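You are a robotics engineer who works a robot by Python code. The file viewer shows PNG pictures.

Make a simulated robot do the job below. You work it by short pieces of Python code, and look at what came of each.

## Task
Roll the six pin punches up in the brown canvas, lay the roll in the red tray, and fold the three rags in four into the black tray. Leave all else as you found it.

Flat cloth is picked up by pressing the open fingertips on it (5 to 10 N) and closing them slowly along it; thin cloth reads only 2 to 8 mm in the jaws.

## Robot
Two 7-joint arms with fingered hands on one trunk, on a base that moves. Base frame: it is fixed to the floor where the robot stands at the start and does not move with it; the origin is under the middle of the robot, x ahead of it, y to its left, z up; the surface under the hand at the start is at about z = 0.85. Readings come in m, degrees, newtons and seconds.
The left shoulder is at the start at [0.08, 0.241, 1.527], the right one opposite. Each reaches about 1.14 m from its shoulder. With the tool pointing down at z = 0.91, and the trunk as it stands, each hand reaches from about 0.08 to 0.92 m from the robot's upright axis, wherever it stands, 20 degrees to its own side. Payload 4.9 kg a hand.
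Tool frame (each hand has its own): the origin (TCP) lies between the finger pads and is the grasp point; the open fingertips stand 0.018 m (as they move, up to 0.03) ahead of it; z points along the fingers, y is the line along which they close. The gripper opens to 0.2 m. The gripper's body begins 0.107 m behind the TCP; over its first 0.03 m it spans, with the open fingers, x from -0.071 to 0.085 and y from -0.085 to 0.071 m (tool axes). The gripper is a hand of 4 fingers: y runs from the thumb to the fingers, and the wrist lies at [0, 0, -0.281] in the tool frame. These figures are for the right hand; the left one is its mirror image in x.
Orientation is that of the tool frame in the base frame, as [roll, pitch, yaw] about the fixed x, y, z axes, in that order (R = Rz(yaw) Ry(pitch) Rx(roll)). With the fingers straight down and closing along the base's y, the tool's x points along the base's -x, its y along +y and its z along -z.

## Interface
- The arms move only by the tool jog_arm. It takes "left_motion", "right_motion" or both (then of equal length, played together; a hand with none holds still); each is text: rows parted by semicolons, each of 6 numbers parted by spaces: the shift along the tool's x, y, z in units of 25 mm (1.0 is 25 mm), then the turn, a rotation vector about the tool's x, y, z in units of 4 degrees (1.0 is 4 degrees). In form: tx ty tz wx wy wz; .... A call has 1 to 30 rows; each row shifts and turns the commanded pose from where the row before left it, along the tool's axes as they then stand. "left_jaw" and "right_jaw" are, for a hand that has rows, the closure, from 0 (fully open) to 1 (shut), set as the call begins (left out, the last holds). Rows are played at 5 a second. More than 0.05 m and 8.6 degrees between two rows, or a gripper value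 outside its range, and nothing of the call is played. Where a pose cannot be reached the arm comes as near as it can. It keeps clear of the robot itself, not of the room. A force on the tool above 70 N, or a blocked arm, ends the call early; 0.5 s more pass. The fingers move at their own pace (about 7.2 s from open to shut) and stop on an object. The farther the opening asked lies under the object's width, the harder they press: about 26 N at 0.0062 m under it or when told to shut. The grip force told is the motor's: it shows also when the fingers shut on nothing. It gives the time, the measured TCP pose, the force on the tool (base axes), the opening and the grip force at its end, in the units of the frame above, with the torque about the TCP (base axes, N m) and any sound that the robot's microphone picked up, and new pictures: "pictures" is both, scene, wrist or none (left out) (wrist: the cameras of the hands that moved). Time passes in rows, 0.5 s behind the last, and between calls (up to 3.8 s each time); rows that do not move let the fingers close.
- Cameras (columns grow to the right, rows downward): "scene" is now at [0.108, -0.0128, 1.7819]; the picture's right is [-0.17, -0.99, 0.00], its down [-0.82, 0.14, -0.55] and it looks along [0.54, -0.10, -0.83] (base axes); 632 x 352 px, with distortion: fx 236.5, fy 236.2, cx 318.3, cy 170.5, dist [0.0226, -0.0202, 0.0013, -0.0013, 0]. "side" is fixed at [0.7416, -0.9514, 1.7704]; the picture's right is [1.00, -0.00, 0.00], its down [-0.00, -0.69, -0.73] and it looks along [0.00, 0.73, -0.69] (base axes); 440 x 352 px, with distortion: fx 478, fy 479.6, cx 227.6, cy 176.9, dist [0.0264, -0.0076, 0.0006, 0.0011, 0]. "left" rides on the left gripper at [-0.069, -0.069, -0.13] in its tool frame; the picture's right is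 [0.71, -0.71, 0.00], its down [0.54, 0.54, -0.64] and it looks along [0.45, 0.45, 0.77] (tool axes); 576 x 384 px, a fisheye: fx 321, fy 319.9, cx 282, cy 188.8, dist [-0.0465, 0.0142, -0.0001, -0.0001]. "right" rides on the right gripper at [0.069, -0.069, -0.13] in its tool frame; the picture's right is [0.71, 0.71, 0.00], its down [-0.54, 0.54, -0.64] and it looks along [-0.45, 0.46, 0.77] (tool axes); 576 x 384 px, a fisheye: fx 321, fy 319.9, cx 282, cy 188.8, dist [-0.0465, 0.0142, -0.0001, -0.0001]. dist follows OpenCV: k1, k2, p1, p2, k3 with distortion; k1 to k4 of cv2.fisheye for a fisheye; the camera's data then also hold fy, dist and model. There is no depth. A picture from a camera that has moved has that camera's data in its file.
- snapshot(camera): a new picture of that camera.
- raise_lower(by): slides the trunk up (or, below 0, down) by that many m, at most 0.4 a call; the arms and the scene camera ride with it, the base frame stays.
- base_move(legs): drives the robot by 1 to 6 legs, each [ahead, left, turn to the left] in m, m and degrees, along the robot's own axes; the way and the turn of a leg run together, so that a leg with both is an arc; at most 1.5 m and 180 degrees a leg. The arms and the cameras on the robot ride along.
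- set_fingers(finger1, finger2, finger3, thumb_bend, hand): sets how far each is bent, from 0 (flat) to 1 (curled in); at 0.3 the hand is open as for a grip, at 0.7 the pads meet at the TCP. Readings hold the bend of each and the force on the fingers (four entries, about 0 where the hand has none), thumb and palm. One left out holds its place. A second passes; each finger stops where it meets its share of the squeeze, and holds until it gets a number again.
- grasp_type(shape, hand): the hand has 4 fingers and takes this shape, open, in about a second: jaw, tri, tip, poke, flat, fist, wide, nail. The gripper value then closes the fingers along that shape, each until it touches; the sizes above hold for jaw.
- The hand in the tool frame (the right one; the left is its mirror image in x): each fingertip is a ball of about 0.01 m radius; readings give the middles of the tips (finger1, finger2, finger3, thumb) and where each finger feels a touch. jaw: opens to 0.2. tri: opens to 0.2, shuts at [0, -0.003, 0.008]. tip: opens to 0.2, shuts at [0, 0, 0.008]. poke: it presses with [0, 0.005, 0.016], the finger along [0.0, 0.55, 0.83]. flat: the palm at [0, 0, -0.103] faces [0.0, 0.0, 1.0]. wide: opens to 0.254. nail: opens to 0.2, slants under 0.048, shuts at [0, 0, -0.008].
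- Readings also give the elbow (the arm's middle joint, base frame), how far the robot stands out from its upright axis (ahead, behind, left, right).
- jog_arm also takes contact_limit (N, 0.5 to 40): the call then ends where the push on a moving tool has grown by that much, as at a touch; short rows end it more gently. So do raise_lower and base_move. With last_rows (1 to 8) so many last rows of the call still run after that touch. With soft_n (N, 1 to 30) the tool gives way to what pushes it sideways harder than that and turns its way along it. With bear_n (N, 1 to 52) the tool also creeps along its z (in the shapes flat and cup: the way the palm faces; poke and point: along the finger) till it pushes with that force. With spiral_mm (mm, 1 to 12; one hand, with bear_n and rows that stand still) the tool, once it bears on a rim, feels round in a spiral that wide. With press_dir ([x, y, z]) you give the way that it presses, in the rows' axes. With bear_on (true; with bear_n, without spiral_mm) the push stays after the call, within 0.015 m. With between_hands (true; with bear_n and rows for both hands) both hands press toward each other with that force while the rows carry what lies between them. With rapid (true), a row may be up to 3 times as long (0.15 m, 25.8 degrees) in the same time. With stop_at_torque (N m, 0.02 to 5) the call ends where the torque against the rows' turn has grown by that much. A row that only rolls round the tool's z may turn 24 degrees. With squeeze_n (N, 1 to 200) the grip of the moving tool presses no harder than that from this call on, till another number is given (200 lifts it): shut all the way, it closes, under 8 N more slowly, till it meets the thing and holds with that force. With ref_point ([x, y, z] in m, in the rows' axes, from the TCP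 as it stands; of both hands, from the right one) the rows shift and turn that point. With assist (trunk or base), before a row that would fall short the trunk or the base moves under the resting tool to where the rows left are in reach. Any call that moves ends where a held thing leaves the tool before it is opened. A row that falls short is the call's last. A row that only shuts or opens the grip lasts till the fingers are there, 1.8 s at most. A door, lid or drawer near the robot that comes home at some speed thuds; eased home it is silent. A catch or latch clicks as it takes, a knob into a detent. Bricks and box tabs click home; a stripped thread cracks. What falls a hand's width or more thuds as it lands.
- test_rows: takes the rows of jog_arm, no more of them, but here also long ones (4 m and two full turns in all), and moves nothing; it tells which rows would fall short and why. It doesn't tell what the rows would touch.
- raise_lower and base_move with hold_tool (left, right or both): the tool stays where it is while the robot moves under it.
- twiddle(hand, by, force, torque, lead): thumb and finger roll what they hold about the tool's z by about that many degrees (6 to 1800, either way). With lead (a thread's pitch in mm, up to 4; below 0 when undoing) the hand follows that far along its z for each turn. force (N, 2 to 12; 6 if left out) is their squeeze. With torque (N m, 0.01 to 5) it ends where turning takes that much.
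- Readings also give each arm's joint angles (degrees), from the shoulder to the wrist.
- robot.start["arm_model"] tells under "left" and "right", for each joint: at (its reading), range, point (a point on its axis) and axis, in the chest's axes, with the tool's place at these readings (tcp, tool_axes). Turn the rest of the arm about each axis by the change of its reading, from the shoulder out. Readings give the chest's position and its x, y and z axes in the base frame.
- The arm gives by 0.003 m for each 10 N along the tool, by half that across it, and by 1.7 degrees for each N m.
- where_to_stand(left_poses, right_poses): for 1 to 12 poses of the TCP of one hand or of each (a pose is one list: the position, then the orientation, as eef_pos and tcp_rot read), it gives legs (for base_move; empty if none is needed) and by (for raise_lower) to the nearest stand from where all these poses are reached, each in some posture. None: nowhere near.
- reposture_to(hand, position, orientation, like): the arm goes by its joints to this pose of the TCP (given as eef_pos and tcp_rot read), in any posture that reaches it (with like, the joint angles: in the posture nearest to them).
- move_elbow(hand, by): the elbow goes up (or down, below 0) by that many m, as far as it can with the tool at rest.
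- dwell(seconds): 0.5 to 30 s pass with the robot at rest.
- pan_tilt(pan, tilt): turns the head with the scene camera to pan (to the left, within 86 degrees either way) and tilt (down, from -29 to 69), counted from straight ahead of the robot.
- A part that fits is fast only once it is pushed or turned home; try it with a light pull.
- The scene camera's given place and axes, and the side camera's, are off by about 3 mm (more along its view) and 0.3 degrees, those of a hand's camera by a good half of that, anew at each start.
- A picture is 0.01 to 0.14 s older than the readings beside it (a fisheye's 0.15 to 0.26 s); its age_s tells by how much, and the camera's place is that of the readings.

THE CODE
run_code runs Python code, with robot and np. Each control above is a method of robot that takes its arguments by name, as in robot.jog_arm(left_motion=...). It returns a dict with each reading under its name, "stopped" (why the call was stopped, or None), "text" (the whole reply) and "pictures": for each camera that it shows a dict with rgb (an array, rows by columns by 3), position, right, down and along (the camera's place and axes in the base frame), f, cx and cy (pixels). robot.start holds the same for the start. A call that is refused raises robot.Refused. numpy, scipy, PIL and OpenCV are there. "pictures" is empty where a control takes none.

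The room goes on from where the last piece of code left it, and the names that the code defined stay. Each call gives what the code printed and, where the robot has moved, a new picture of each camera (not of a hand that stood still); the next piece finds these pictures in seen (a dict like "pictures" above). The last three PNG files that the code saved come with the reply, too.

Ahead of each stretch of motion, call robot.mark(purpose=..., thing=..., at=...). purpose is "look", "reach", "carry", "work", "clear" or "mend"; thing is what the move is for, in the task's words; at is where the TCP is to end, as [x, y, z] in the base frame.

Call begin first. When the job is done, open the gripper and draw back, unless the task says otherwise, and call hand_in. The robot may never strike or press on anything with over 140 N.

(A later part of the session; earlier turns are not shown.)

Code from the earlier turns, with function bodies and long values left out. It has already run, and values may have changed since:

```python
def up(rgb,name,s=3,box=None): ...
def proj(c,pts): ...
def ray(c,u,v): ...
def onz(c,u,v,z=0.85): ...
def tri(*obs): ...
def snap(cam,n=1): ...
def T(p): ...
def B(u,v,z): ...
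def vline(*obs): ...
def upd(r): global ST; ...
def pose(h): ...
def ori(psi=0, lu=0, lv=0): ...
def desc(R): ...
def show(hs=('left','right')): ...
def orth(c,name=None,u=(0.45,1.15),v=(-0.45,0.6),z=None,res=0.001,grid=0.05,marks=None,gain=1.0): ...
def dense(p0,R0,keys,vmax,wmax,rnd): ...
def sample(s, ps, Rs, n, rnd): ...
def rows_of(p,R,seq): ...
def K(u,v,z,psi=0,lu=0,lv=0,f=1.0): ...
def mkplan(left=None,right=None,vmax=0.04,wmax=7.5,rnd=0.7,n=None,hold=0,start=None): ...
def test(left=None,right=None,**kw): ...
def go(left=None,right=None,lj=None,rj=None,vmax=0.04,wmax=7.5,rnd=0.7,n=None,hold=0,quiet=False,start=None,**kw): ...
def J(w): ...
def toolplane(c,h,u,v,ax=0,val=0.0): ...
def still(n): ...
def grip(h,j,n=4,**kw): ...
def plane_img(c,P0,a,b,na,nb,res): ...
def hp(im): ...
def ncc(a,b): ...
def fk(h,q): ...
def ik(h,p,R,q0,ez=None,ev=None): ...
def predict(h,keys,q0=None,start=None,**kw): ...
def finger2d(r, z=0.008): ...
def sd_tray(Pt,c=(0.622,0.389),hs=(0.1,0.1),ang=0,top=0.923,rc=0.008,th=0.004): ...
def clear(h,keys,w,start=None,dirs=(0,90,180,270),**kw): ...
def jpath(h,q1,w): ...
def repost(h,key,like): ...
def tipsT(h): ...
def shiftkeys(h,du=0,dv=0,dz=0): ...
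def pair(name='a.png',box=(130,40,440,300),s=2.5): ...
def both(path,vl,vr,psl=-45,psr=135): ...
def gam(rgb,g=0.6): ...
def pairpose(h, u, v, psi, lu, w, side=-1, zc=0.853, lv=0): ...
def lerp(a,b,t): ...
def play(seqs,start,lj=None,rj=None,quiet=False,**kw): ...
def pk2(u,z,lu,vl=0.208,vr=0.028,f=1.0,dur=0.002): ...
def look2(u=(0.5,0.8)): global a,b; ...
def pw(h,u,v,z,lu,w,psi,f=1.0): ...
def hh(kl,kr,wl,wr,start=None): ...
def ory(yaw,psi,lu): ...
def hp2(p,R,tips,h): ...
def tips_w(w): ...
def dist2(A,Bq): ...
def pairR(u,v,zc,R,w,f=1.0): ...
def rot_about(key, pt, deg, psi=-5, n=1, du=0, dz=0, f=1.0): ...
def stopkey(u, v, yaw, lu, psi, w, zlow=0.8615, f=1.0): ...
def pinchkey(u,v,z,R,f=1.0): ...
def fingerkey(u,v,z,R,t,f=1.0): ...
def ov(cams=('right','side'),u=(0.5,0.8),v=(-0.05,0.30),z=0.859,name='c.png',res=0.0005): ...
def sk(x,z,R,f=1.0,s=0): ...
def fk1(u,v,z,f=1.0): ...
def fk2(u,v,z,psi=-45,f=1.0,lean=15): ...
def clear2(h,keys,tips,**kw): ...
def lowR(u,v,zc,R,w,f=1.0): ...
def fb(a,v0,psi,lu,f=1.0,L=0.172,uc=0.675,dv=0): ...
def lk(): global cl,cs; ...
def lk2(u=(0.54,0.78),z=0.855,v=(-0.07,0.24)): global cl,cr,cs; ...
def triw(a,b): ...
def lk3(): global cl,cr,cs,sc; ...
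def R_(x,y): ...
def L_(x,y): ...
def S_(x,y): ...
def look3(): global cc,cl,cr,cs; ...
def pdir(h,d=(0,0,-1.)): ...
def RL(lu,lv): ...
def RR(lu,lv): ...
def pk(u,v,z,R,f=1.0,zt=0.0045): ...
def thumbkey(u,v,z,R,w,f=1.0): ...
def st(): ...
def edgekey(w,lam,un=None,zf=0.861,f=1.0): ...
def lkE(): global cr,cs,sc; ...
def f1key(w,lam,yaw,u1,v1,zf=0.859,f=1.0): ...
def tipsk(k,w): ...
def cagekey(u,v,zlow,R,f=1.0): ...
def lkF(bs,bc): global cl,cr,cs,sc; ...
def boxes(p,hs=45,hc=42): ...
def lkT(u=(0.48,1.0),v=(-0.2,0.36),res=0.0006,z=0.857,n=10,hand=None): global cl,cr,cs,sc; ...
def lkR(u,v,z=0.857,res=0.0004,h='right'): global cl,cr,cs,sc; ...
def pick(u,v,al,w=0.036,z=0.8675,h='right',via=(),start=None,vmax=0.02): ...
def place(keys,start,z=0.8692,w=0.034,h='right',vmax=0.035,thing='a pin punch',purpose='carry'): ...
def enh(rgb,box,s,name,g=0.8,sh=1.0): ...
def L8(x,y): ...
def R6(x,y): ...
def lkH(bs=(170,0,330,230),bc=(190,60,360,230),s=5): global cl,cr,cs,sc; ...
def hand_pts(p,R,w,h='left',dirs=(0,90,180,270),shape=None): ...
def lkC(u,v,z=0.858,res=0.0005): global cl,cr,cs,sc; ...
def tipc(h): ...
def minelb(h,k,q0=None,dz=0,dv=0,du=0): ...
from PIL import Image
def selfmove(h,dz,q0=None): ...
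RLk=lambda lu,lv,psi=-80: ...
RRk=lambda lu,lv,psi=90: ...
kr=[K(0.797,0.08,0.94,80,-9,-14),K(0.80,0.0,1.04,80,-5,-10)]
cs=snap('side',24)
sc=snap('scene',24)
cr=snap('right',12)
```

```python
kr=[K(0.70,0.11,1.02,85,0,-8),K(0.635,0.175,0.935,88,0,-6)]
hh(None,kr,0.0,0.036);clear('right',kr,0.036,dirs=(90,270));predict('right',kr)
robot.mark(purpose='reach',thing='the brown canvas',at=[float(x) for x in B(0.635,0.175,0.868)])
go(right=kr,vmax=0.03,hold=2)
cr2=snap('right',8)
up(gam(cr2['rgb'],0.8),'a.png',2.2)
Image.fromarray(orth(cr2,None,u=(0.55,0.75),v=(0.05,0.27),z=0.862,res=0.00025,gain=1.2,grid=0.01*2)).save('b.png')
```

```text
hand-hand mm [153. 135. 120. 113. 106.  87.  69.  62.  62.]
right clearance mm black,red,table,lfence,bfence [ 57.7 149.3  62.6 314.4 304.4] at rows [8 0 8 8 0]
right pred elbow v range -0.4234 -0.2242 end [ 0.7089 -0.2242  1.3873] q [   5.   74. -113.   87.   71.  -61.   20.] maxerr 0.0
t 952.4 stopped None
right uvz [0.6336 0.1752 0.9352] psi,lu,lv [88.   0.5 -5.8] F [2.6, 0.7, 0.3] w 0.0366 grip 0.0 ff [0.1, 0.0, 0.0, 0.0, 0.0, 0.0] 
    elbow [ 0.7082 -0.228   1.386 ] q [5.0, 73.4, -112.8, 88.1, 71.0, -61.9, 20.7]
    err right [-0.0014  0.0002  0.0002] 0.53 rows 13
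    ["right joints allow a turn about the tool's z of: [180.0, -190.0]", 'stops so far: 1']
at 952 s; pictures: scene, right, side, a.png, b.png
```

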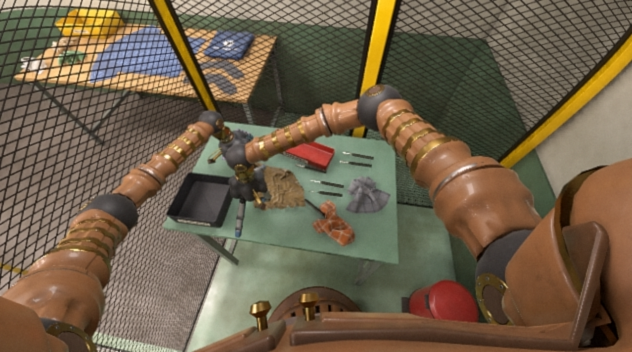

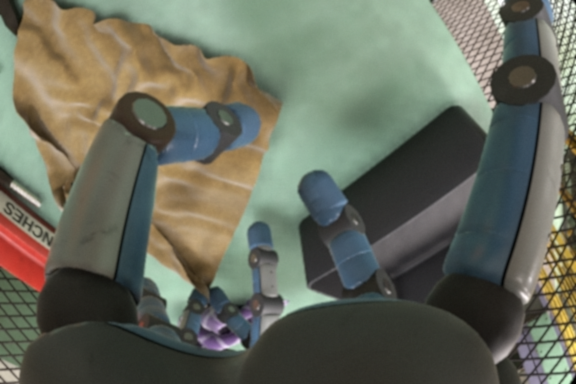

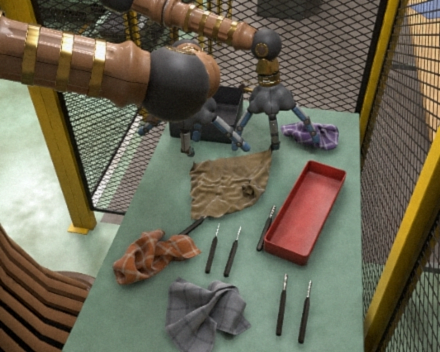

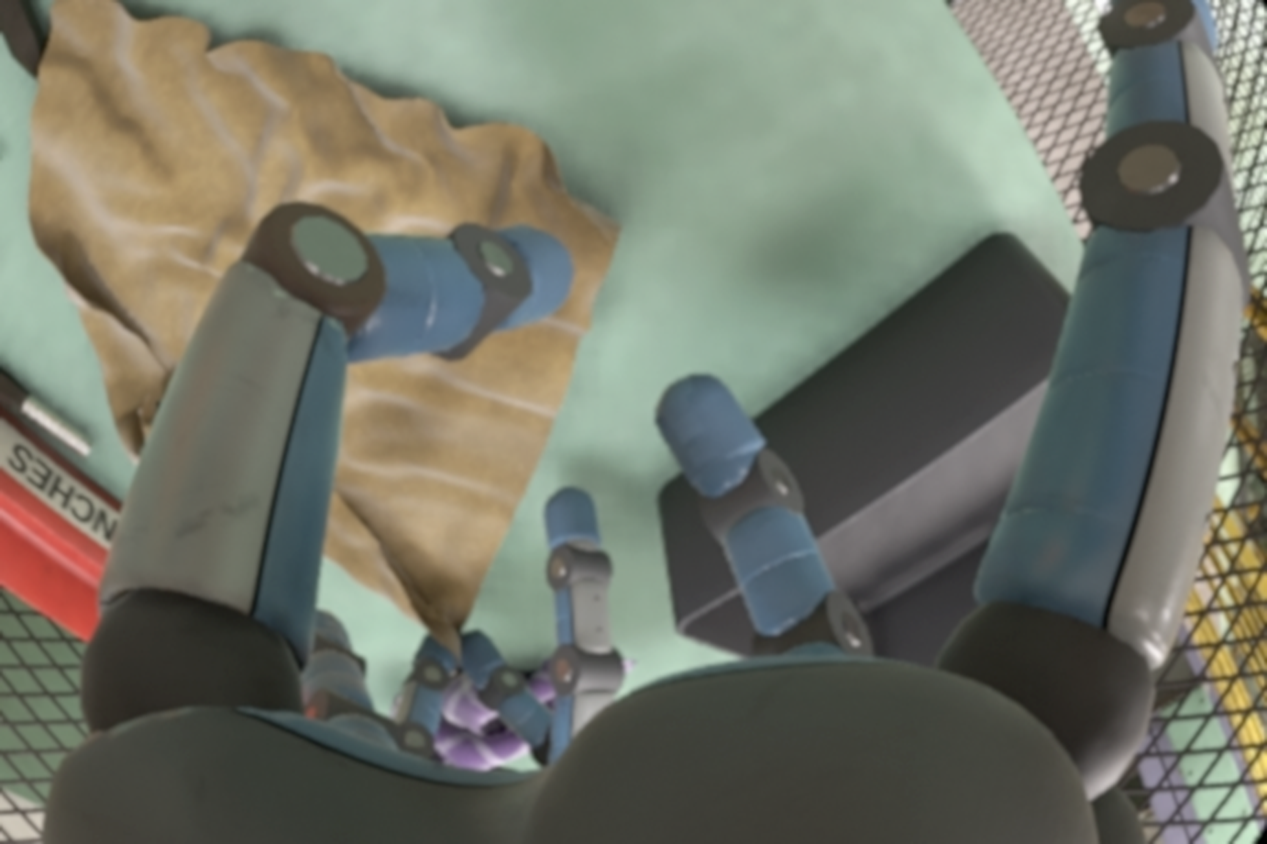

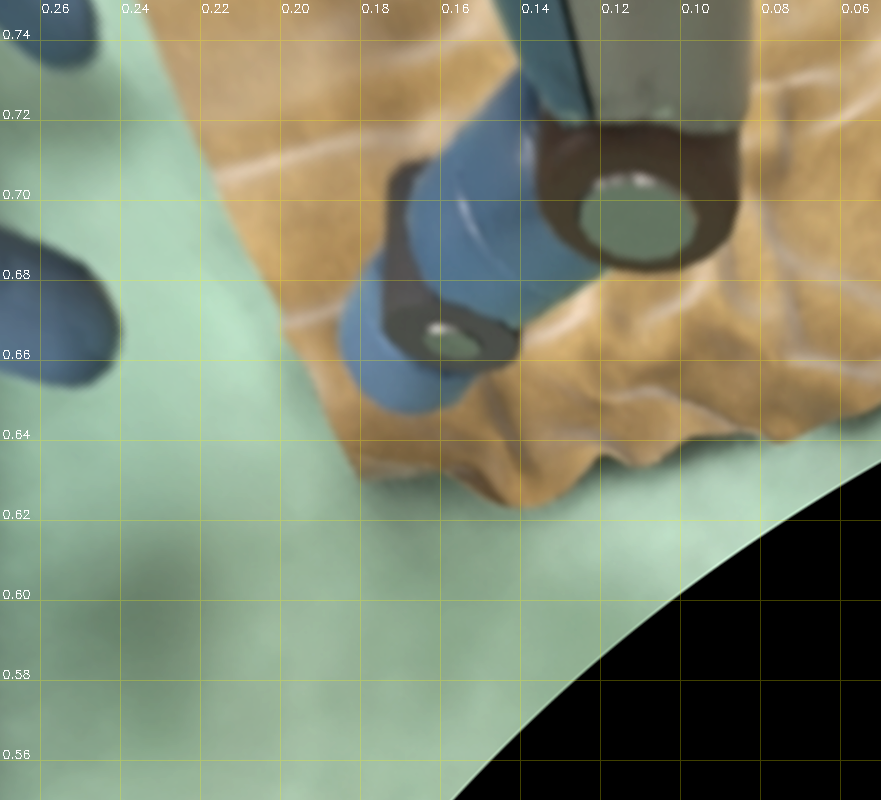

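```python
R2=ori(86,0,-3)
k2=pinchkey(0.640,0.170,0.8605,R2,0.5)
clear('right',[k2],0.036,dirs=(90,270));hh(None,[k2],0,0.0)
go(right=[k2],vmax=0.018,hold=1,rj=J(0.034))
print(np.round(tipsT('right'),4))
grip('right',1.0,8,bear_n=6,press_dir=pdir('right'))
cr2=snap('right',4);up(gam(cr2['rgb'],0.8),'a.png',2)
```

```text
right clearance mm black,red,table,lfence,bfence [ 41.  255.8  -2.5 314.3 435. ] at rows [4 5 5 0 5]
hand-hand mm [64. 66. 63. 56. 50. 47.]
t 955.1 stopped None
right uvz [0.6405 0.1699 0.8707] psi,lu,lv [85.9 -0.1 -2.7] F [0.2, 1.6, 3.9] w 0.0337 grip 0.1 ff [0.0, 0.1, 0.0, 0.0, 0.1, 0.0] 
    elbow [ 0.688  -0.2063  1.354 ] q [1.3, 69.5, -115.1, 79.0, 71.2, -60.1, 19.3]
    err right [0.0005 0.0003 0.0022] 0.33 rows 11
    ["right joints allow a turn about the tool's z of: [180.0, -190.0]", 'stops so far: 1']
[[0.495  0.1794 0.8838]
 [0.6428 0.1974 0.8646]
 [0.7864 0.1593 0.883 ]
 [0.639  0.1444 0.8617]]
t 958.2 stopped None
right uvz [0.6405 0.1699 0.8703] psi,lu,lv [85.9 -0.1 -3. ] F [2.6, -1.5, 6.0] w 0.0 grip 26.2 ff [0.0, 0.0, 0.0, 0.0, 0.0, 0.0] 
    elbow [ 0.6882 -0.2073  1.353 ] q [1.5, 69.4, -115.1, 79.2, 70.9, -59.9, 19.4]
   tips [[0.1167, 0.0, 0.0065], [-0.0017, 0.0069, 0.0086], [-0.1165, -0.0004, 0.0062], [0.0002, -0.0048, 0.0076]]
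at 958 s; pictures: scene, right, side, a.png
```

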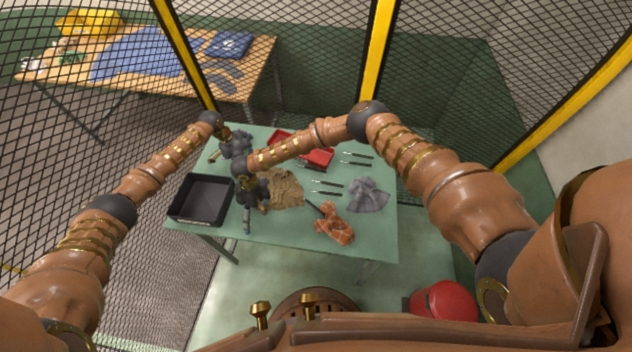

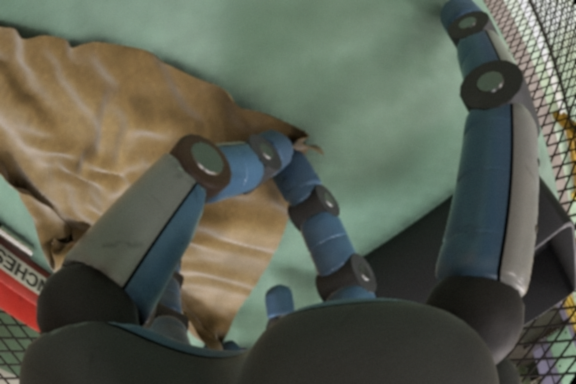

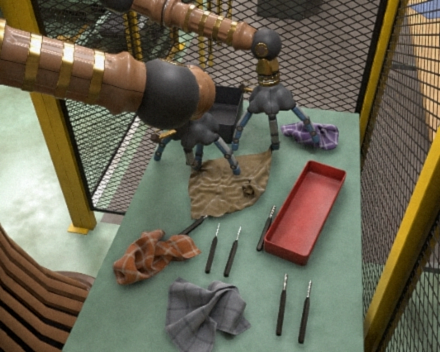

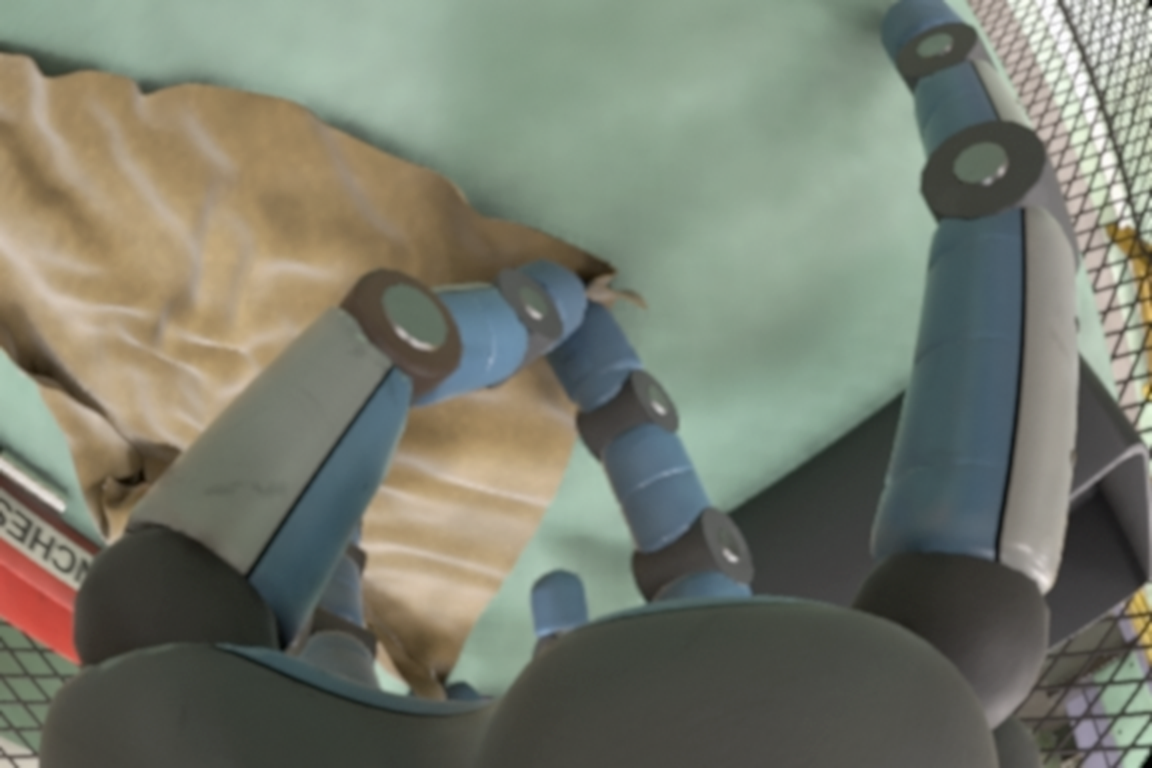

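```python
def pair(mu,mv,z,ang,d,Rl,Rr,zr=None):
    e=np.array([np.cos(np.radians(ang)),np.sin(np.radians(ang))])*d/2
    return pinchkey(mu+e[0],mv+e[1],z,Rl),pinchkey(mu-e[0],mv-e[1],z if zr is None else zr,Rr)
P=[pair(0.745,0.212,0.94,27,0.226,ori(-82,-10,8),ori(86,0,-4),0.92),
   pair(0.745,0.185,1.04,38,0.224,ori(-82,-10,8),ori(86,-3,-6)),
   pair(0.765,0.16,1.13,62,0.224,ori(-82,-10,8),ori(88,-6,-8)),
   pair(0.80,0.135,1.175,90,0.224,ori(-84,-10,8),ori(90,-8,-10))]
kl=[p[0] for p in P];kr=[p[1] for p in P]
hh(kl,kr,0,0);predict('left',kl);predict('right',kr);clear('left',kl,0.0,dirs=(90,270));test(kl,kr)
```

```text
hand-hand mm [ 48.  51.  58.  65.  73.  82.  93. 108. 113. 102.  99. 100.]
left pred elbow v range 0.3707 0.4468 end [0.381  0.4468 1.3542] q [ 44.  66. -75.  98.  69. -94. -55.] maxerr 0.0
right pred elbow v range -0.4301 -0.2109 end [ 0.746  -0.4301  1.5539] q [  32.   95. -103.  109.   81.  -67.    7.] maxerr 0.0
left clearance mm black,red,table,lfence,bfence [ 29.6  66.7  24.3 195.3 156. ] at rows [0 0 0 0 0]
12 rows: every row is in reach
left fingertips at the last pose, as now bent (base frame): [[0.717, 0.107, 1.158], [0.833, 0.093, 1.174], [0.944, 0.093, 1.196], [0.831, 0.108, 1.171]]
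right fingertips at the last pose, as now bent (base frame): [[0.678, -0.099, 1.159], [0.793, -0.114, 1.173], [0.904, -0.143, 1.191], [0.79, -0.126, 1.172]]
at 958 s; pictures: scene, side
```

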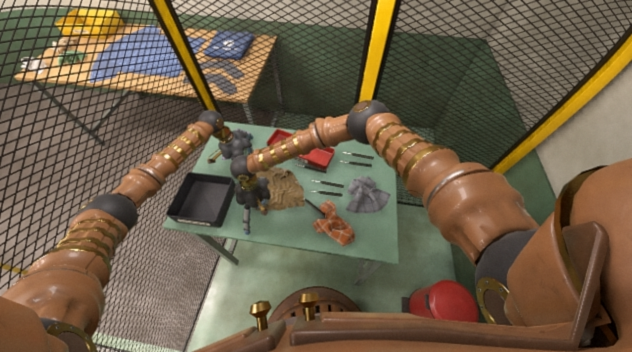

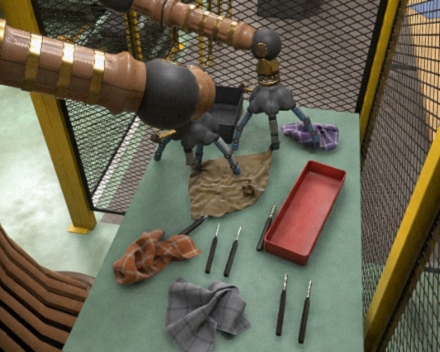

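```python
P=[pair(0.745,0.212,0.94,27,0.226,ori(-82,-11,6),ori(86,0,-4),0.92),
   pair(0.745,0.185,1.04,38,0.224,ori(-82,-12,3),ori(86,-3,-6)),
   pair(0.765,0.16,1.13,62,0.224,ori(-82,-14,0),ori(88,-6,-10)),
   pair(0.80,0.13,1.175,90,0.224,ori(-84,-15,0),ori(90,-10,-14))]
kl=[p[0] for p in P];kr=[p[1] for p in P]
hh(kl,kr,0,0);predict('left',kl)
robot.mark(purpose='mend',thing='the brown canvas',at=[float(x) for x in kl[-1][0]])
go(kl,kr,vmax=0.018,hold=2)
cs=snap('side',10);sc=snap('scene',10);cl=snap('left',3);cr=snap('right',3)
enh(cs['rgb'],(170,40,330,230),5,'b.png');enh(sc['rgb'],(210,100,340,210),8,'c.png')
up(np.hstack([gam(cl['rgb'],0.75),gam(cr['rgb'],0.75)]),'a.png',1.6)
```

```text
hand-hand mm [ 48.  52.  58.  63.  71.  78.  85.  95. 103. 100.  96.  95.  97.]
left pred elbow v range 0.3712 0.4471 end [0.3792 0.4471 1.3523] q [ 45.  66. -78. 104.  60. -94. -49.] maxerr 0.0
t 963.7 stopped None
left uvz [0.7969 0.2413 1.1824] psi,lu,lv [-84.1 -15.   -0.3] F [-0.5, -1.7, -0.7] w 0.0 grip 26.2 ff [0.0, 0.1, 0.0, 0.0, 0.1, 0.1] 
    elbow [0.3749 0.4483 1.355 ] q [45.4, 66.2, -78.8, 106.0, 59.9, -94.4, -48.6]
right uvz [0.799  0.0163 1.1811] psi,lu,lv [ 90.  -10.  -14.2] F [0.2, 0.7, -1.5] w 0.0 grip 2.8 ff [0.0, 0.0, 0.0, 0.0, 0.1, 0.0] 
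    elbow [ 0.7416 -0.4568  1.554 ] q [35.5, 94.6, -103.5, 113.5, 75.9, -63.1, 10.1]
    err left [-0.001  -0.0007 -0.0003] 0.3 rows 27
    err right [ 0.0003  0.0002 -0.0015] 0.17 rows 27
    ["left joints allow a turn about the tool's z of: [130.0, -240.0]", "right joints allow a turn about the tool's z of: [190.0, -180.0]", 'stops so far: 1']
at 966 s; pictures: scene, right, left, side, b.png, c.png, a.png
```

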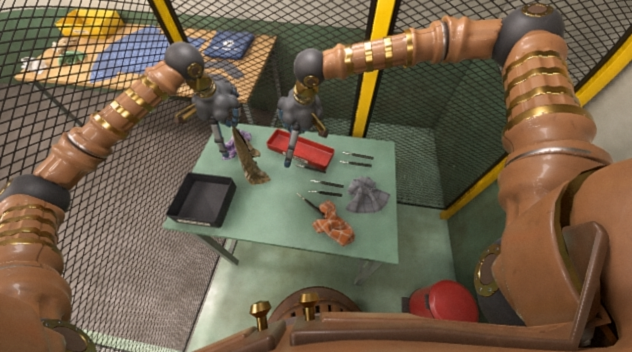

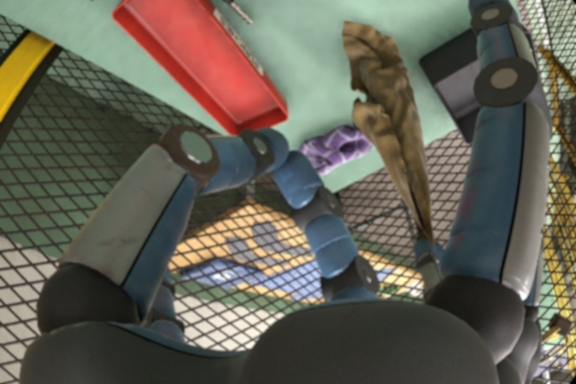

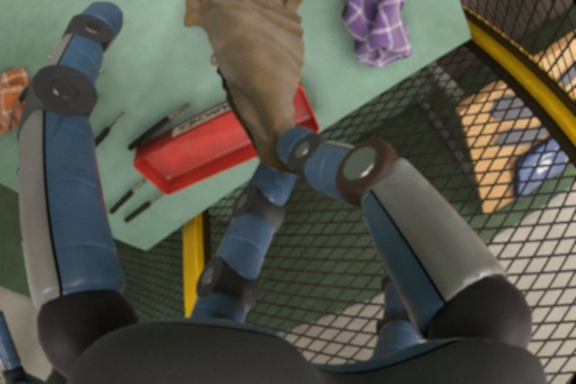

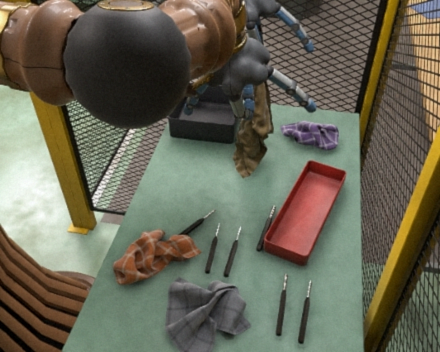

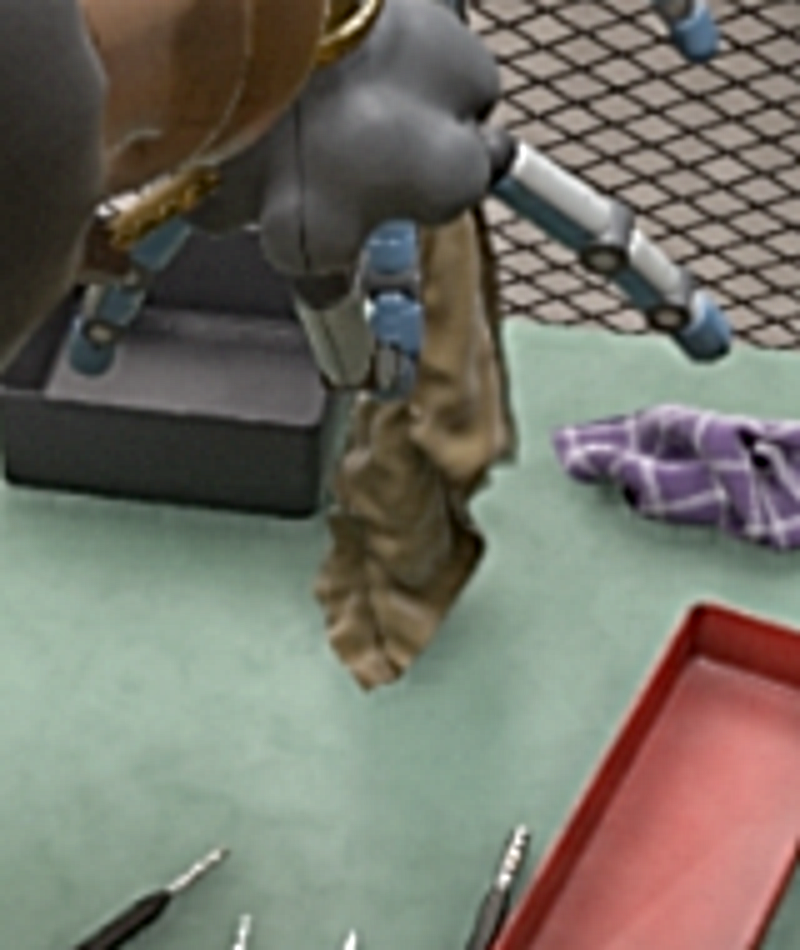

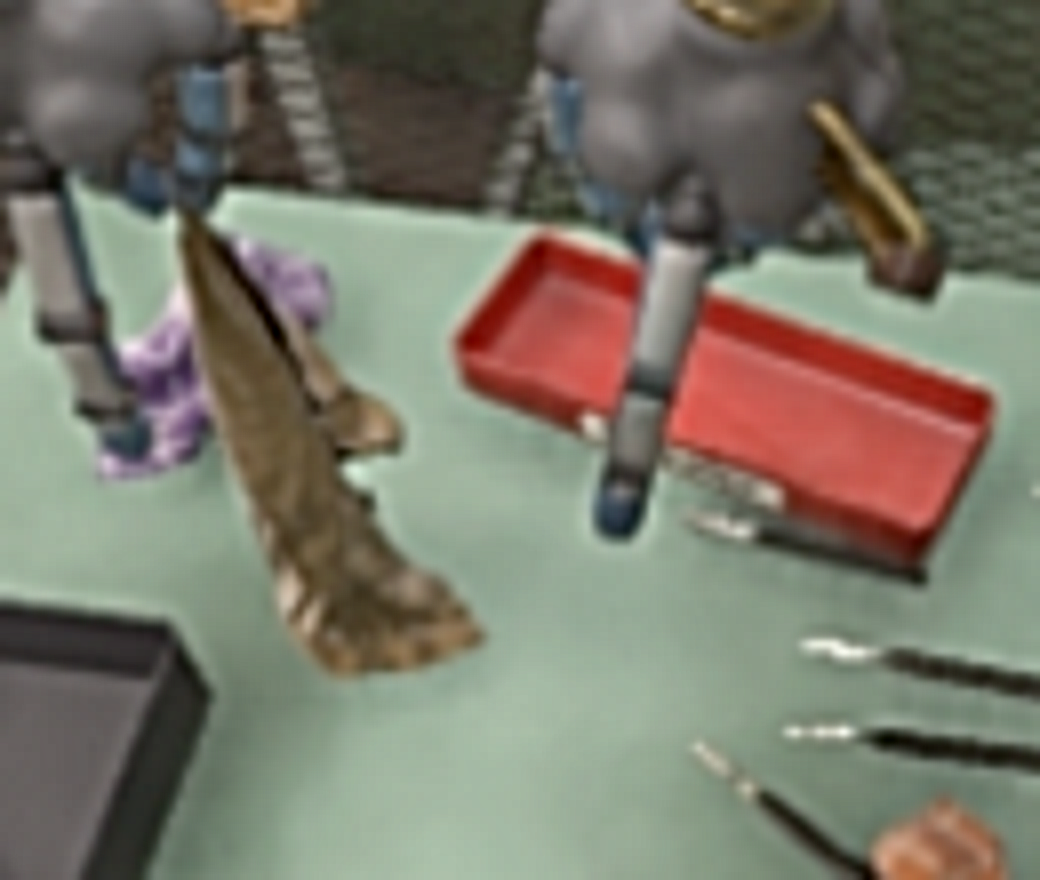

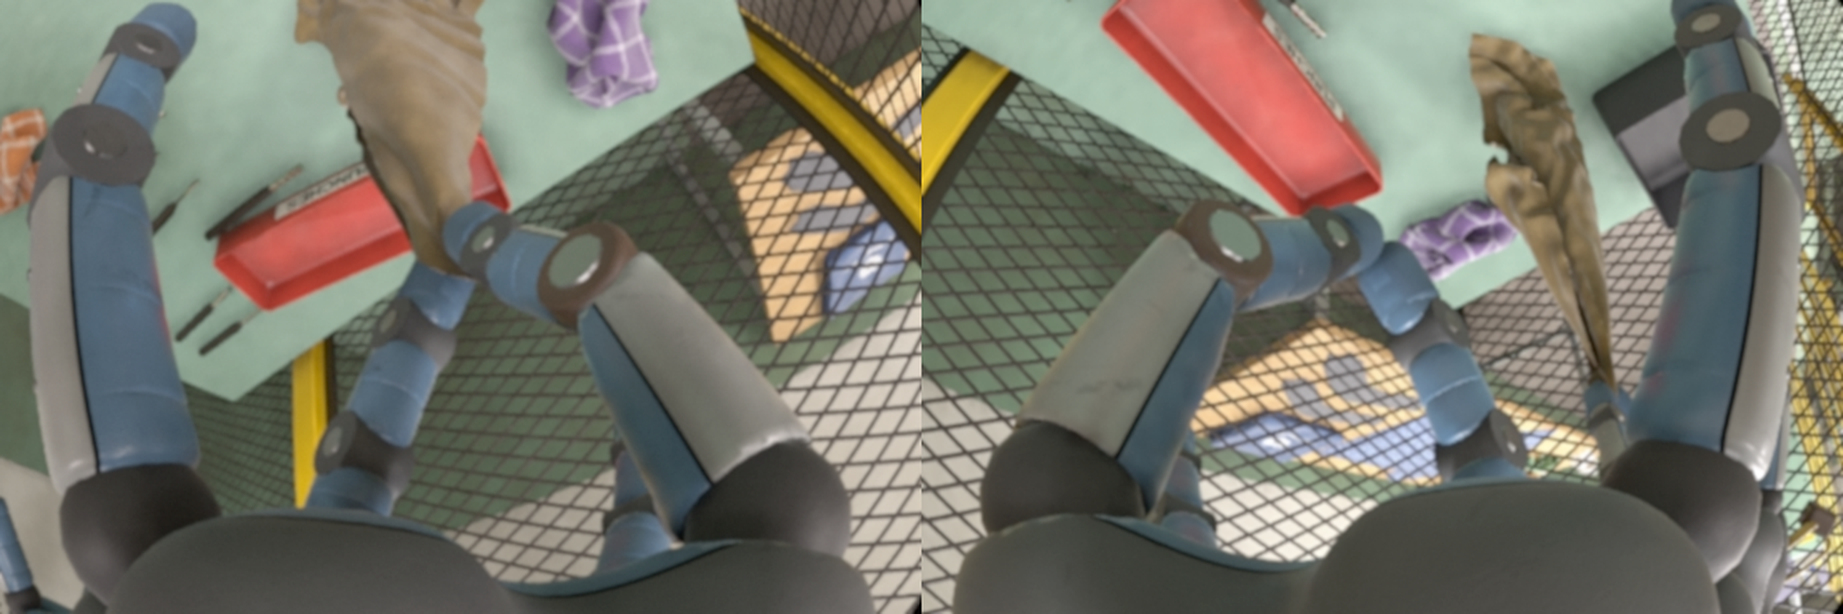

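```python
cs=snap('side',16);sc=snap('scene',16);cl=snap('left',8);cr=snap('right',10)
enh(cr['rgb'],(320,10,450,250),5,'a.png',g=0.7)
enh(cl['rgb'],(160,0,330,180),5,'b.png',g=0.8)
for nm,o in dict(bottom=((cs,170+368/5,40+688/5),(sc,210+482/8,100+635/8),(cr,345,22)),mid=((cs,170+512/5,40+460/5),(sc,210+400/8,100+440/8),(cr,354,104))).items():
    p,e=tri(*o);print(nm,T(p),e)
```

```text
bottom [0.7782 0.1532 0.8593] [0.0046, 0.0079, 0.0048]
mid [0.833  0.2004 0.9746] [0.013, 0.0031, 0.01]
at 966 s; pictures: a.png, b.png
```

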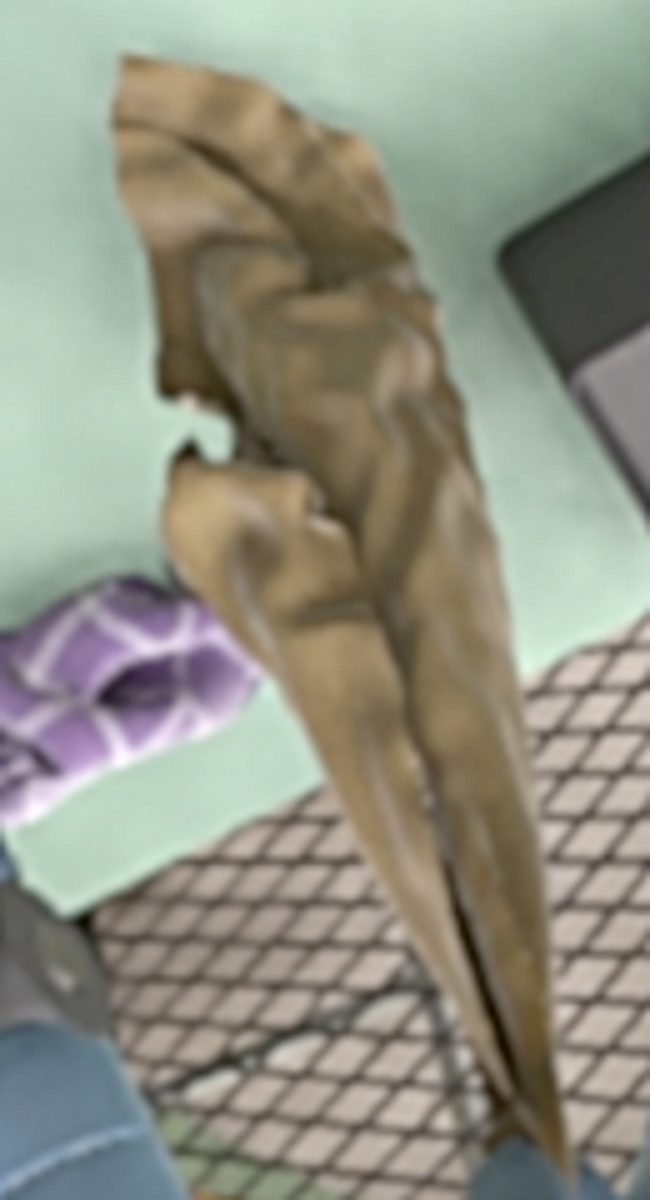

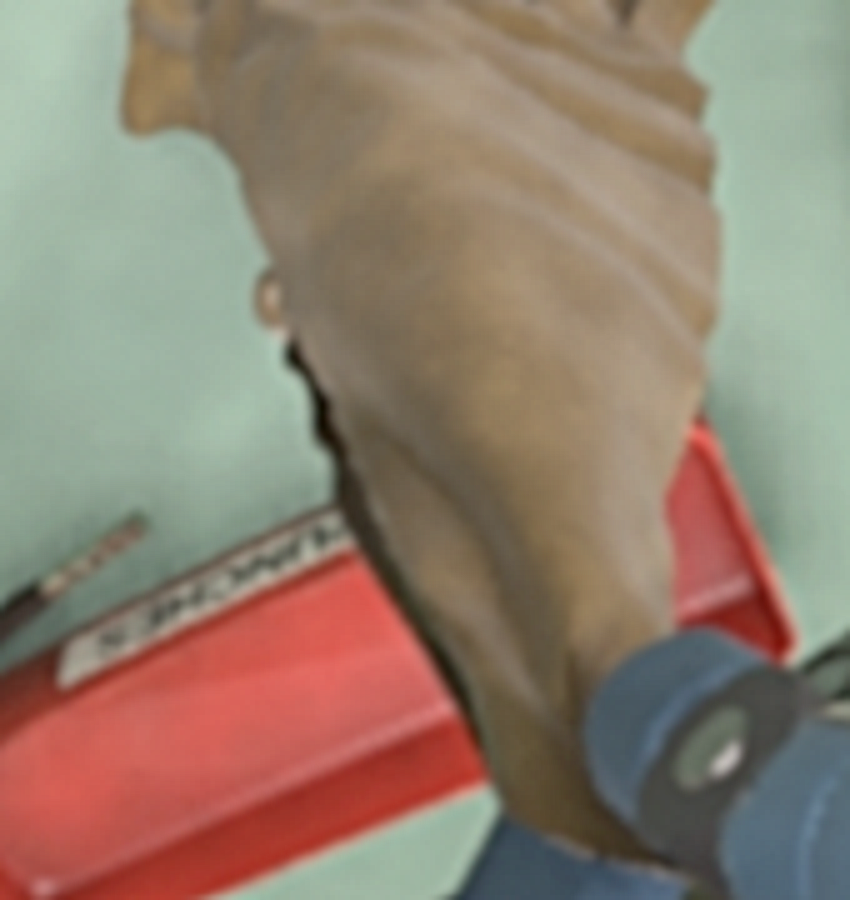

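```python
kl=[pinchkey(0.79,0.16,1.205,ori(-30,-13,0)),pinchkey(0.775,0.075,1.205,ori(24,-10,4))]
kr=[K(0.76,-0.13,1.19,90,-5,-10),K(0.70,-0.22,1.15,90,0,-8)]
kl2=[pinchkey(0.76,0.087,1.15,ori(26,-10,4)),pinchkey(0.70,0.13,1.055,ori(32,-10,2)),pinchkey(0.635,0.18,0.965,ori(62,-7,-6)),pinchkey(0.58,0.218,0.89,ori(88,-3,-14))]
hh(kl,kr,0,0.036)
q=predict('left',kl);predict('left',kl2,q0=q,start={'left':kl[-1][:2]})
clear('left',kl2,0.0,start={'left':kl[-1][:2]},dirs=(90,270))
hh(kl2,None,0,0.036,start={'left':kl[-1][:2],'right':kr[-1][:2]})
test(kl+kl2)
```

```text
hand-hand mm [ 89.  95. 104. 115. 126. 116. 103.  88.  75.  64.  59.  62.  75.  95.
 117. 137. 146.]
left pred elbow v range 0.3112 0.4448 end [0.4506 0.3112 1.2648] q [  23.   51.  -58.  108.   50. -116.   66.] maxerr 0.0
left pred elbow v range 0.2272 0.3144 end [0.1645 0.229  1.0982] q [  85.   18. -110.  113.    3. -105.   97.] maxerr 0.0
left clearance mm black,red,table,lfence,bfence [ 27.7 181.1  23.9 290.6 300.8] at rows [13  8 13 13  0]
hand-hand mm [144. 143. 148. 153. 163. 173. 184. 198. 214. 230. 248. 264. 267. 270.]
29 rows: every row is in reach
left fingertips at the last pose, as now bent (base frame): [[0.722, 0.084, 0.897], [0.609, 0.117, 0.888], [0.497, 0.134, 0.886], [0.609, 0.102, 0.885]]
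at 966 s; pictures: scene, side
```

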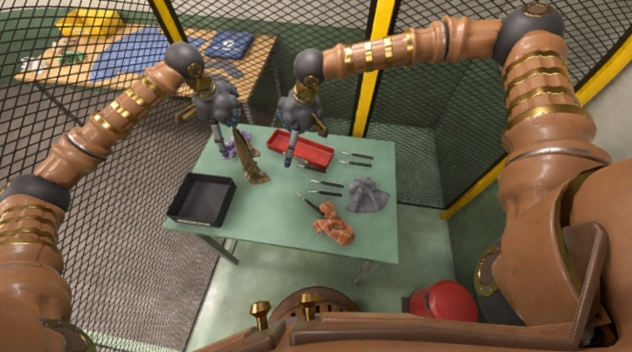

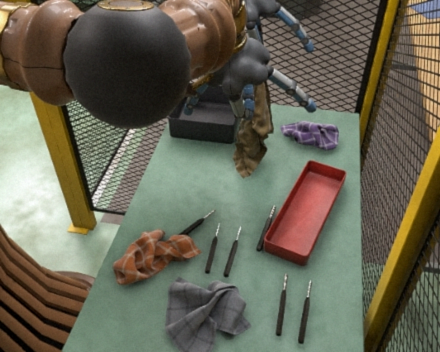

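```python
kr=[K(0.76,-0.17,1.19,90,-5,-10),K(0.70,-0.24,1.15,90,0,-8)]
robot.mark(purpose='mend',thing='the brown canvas',at=[float(x) for x in kl[-1][0]])
go(kl,kr,rj=J(0.036),vmax=0.025,hold=3)
cs=snap('side',10);sc=snap('scene',10);cl=snap('left',3);cr=snap('right',3)
enh(cs['rgb'],(170,60,330,240),5,'b.png');enh(sc['rgb'],(230,100,360,210),8,'c.png')
up(np.hstack([gam(cl['rgb'],0.75),gam(cr['rgb'],0.75)]),'a.png',1.6)
```

```text
t 971.4 stopped None
left uvz [0.7734 0.0759 1.214 ] psi,lu,lv [ 23.7 -10.    4.3] F [-0.2, -1.3, -1.5] w 0.0 grip 25.5 ff [0.1, 0.0, 0.0, 0.0, 0.0, 0.0] 
    elbow [0.4533 0.3863 1.357 ] q [31.5, 66.2, -75.0, 109.6, 65.4, -101.3, 75.5]
right uvz [ 0.6997 -0.2408  1.1504] psi,lu,lv [90.1 -0.1 -8.1] F [1.4, 1.5, -0.8] w 0.0373 grip 0.0 ff [0.0, 0.1, 0.0, 0.0, 0.1, 0.1] 
    elbow [ 0.6312 -0.6659  1.573 ] q [66.0, 97.6, -109.7, 134.7, 81.5, -62.5, -3.2]
    err left [-0.0002  0.0004  0.0011] 0.36 rows 20
    err right [-0.0003 -0.0008  0.0004] 0.17 rows 20
    ["left joints allow a turn about the tool's z of: [250.0, -100.0]", "right joints allow a turn about the tool's z of: [180.0, -170.0]", 'stops so far: 1']
at 974 s; pictures: scene, right, left, side, b.png, c.png, a.png
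```

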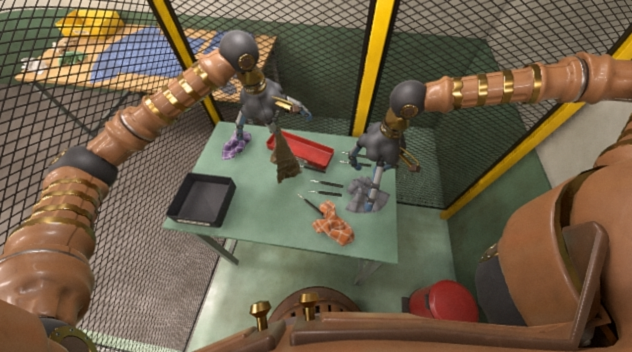

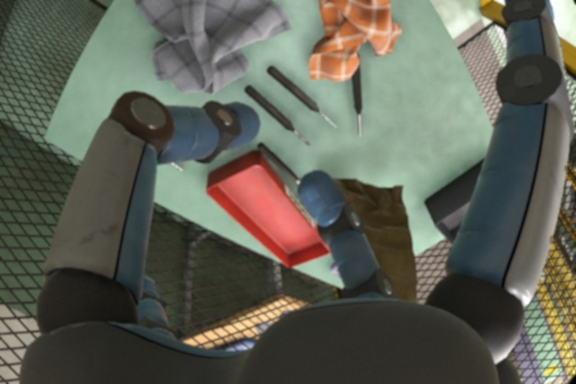

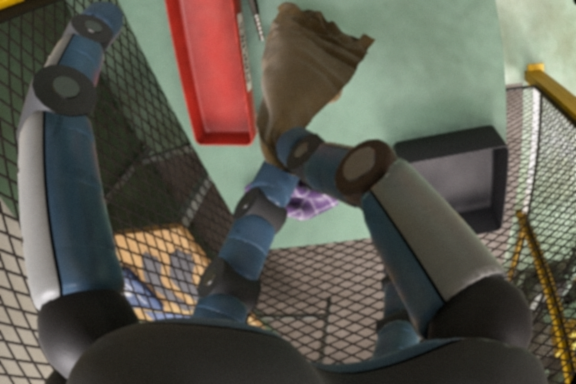

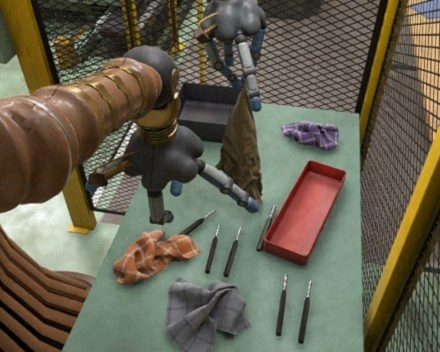

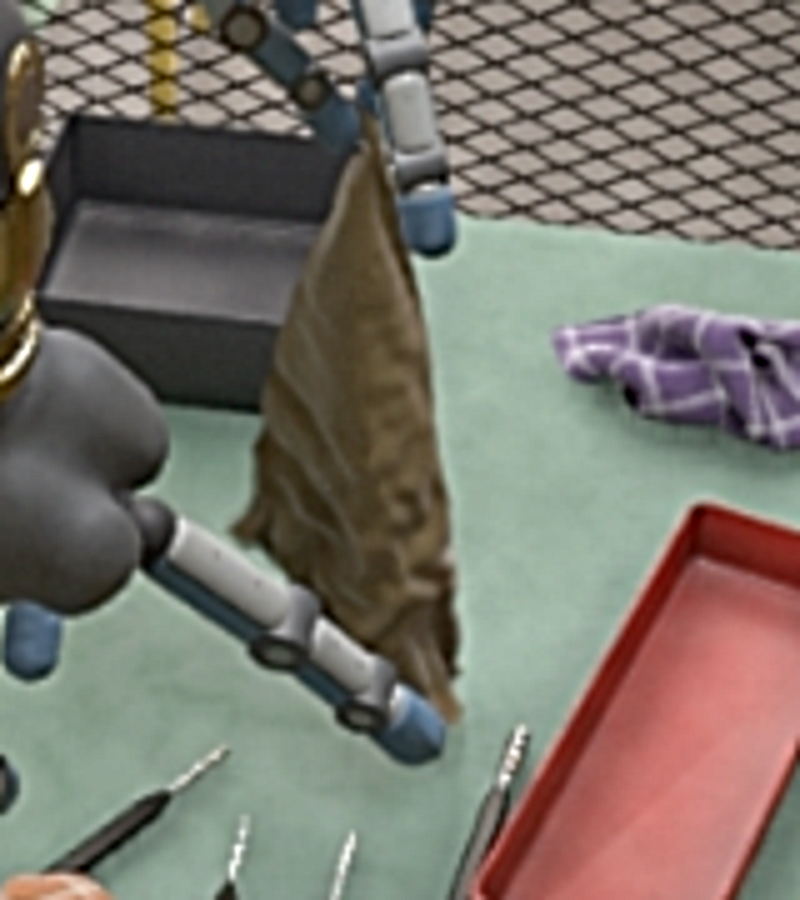

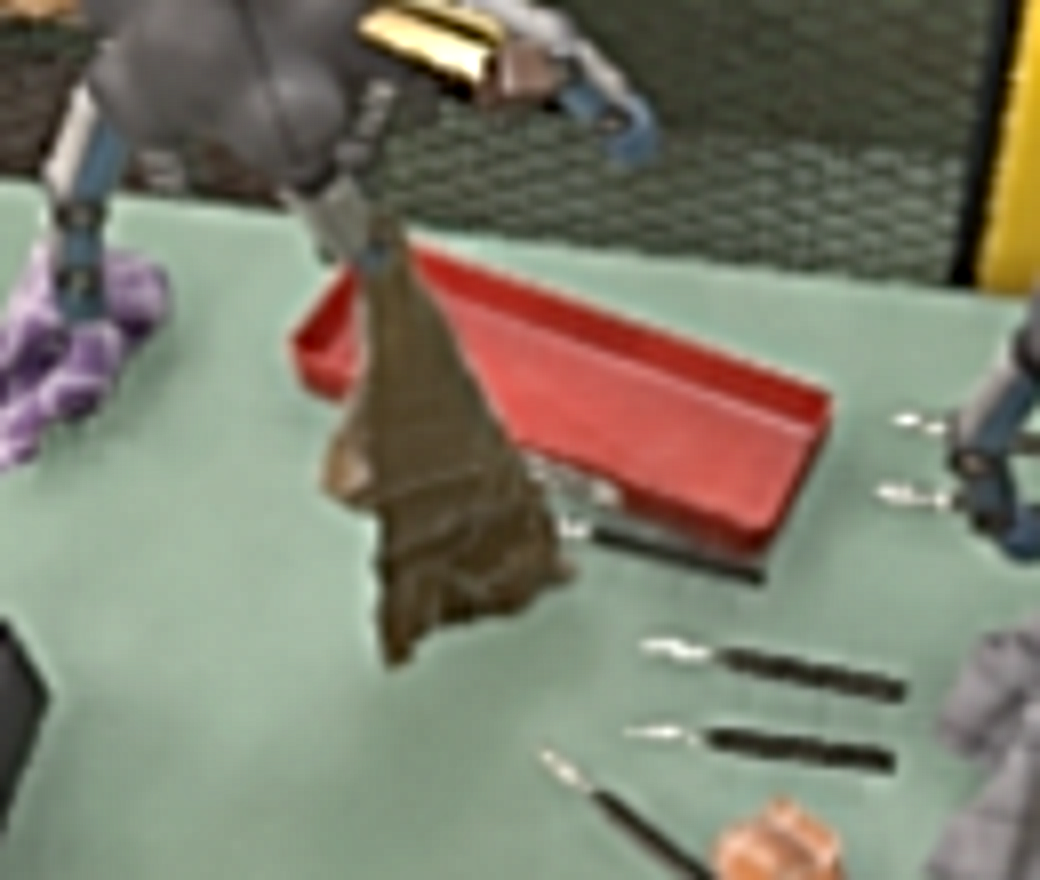

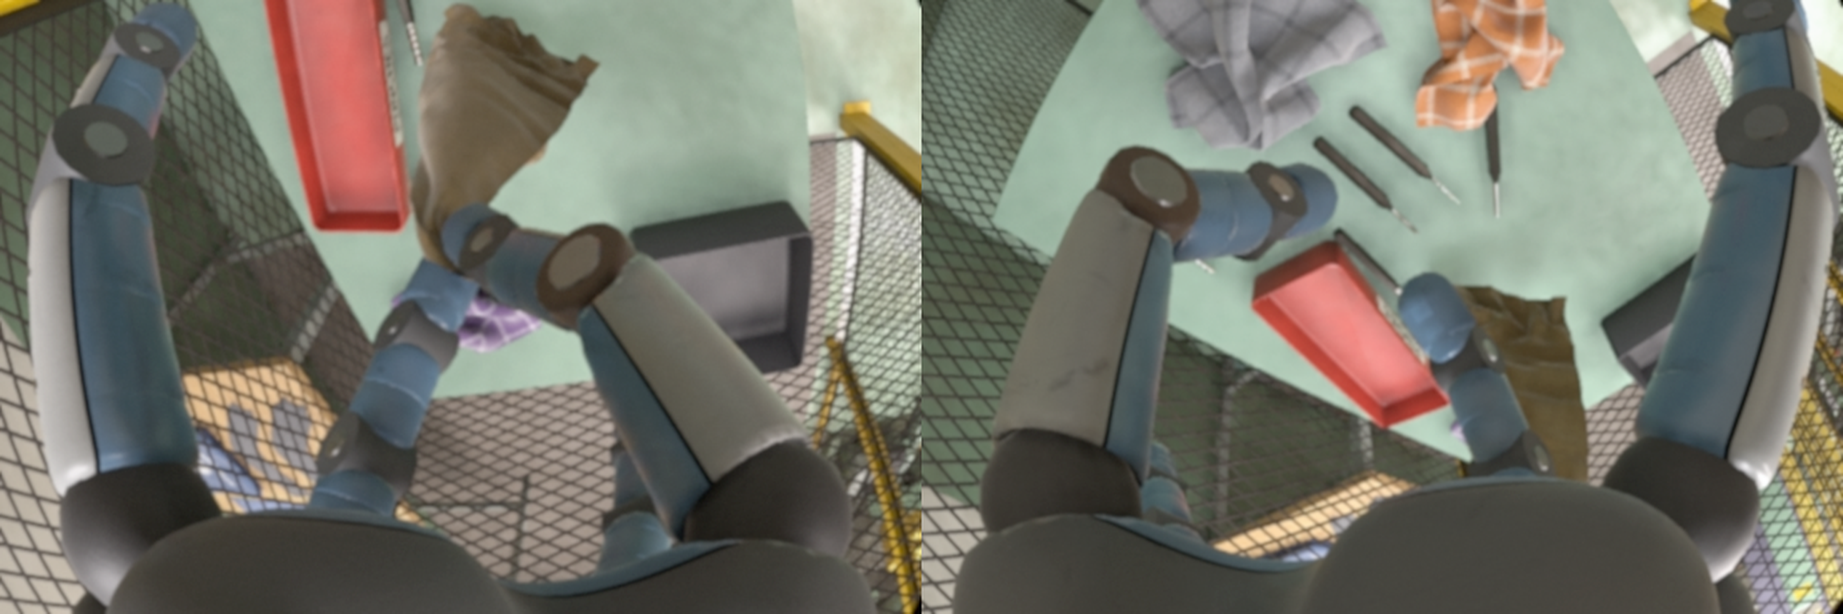

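```python
kl2=[pinchkey(0.775,0.08,1.19,ori(62,-10,4)),pinchkey(0.755,0.09,1.14,ori(70,-10,4)),pinchkey(0.695,0.135,1.05,ori(76,-9,3)),pinchkey(0.64,0.18,0.975,ori(84,-7,2)),pinchkey(0.60,0.212,0.93,ori(90,-6,2))]
predict('left',kl2);clear('left',kl2,0.0,dirs=(90,270));hh(kl2,None,0,0.036)
robot.mark(purpose='mend',thing='the brown canvas',at=[float(x) for x in kl2[-1][0]])
go(kl2,vmax=0.022,hold=2)
lkT(u=(0.5,0.95),v=(-0.15,0.34))
```

```text
left pred elbow v range 0.367 0.3822 end [0.1875 0.3789 1.1807] q [  73.   40. -105.  115.   39.  -93.  116.] maxerr 0.0
left clearance mm black,red,table,lfence,bfence [ 40.6 183.8  56.8 274.2 247.2] at rows [15 11 15 15  5]
hand-hand mm [166. 166. 167. 169. 174. 179. 183. 187. 189. 197. 211. 232. 256. 283.
 307. 319.]
t 979.7 stopped None
left uvz [0.5991 0.2118 0.937 ] psi,lu,lv [90.4 -6.2  1.8] F [0.8, -1.5, -1.0] w 0.0 grip 26.2 ff [0.0, 0.1, 0.0, 0.1, 0.0, 0.1] 
    elbow [0.1964 0.4128 1.211 ] q [71.4, 46.5, -108.7, 115.8, 41.8, -88.7, 121.9]
    err left [-0.0001 -0.0004 -0.001 ] 0.47 rows 25
    ["left joints allow a turn about the tool's z of: [340.0, -140.0]", 'stops so far: 1']
at 980 s; pictures: scene, left, side, c.png, a.png
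```

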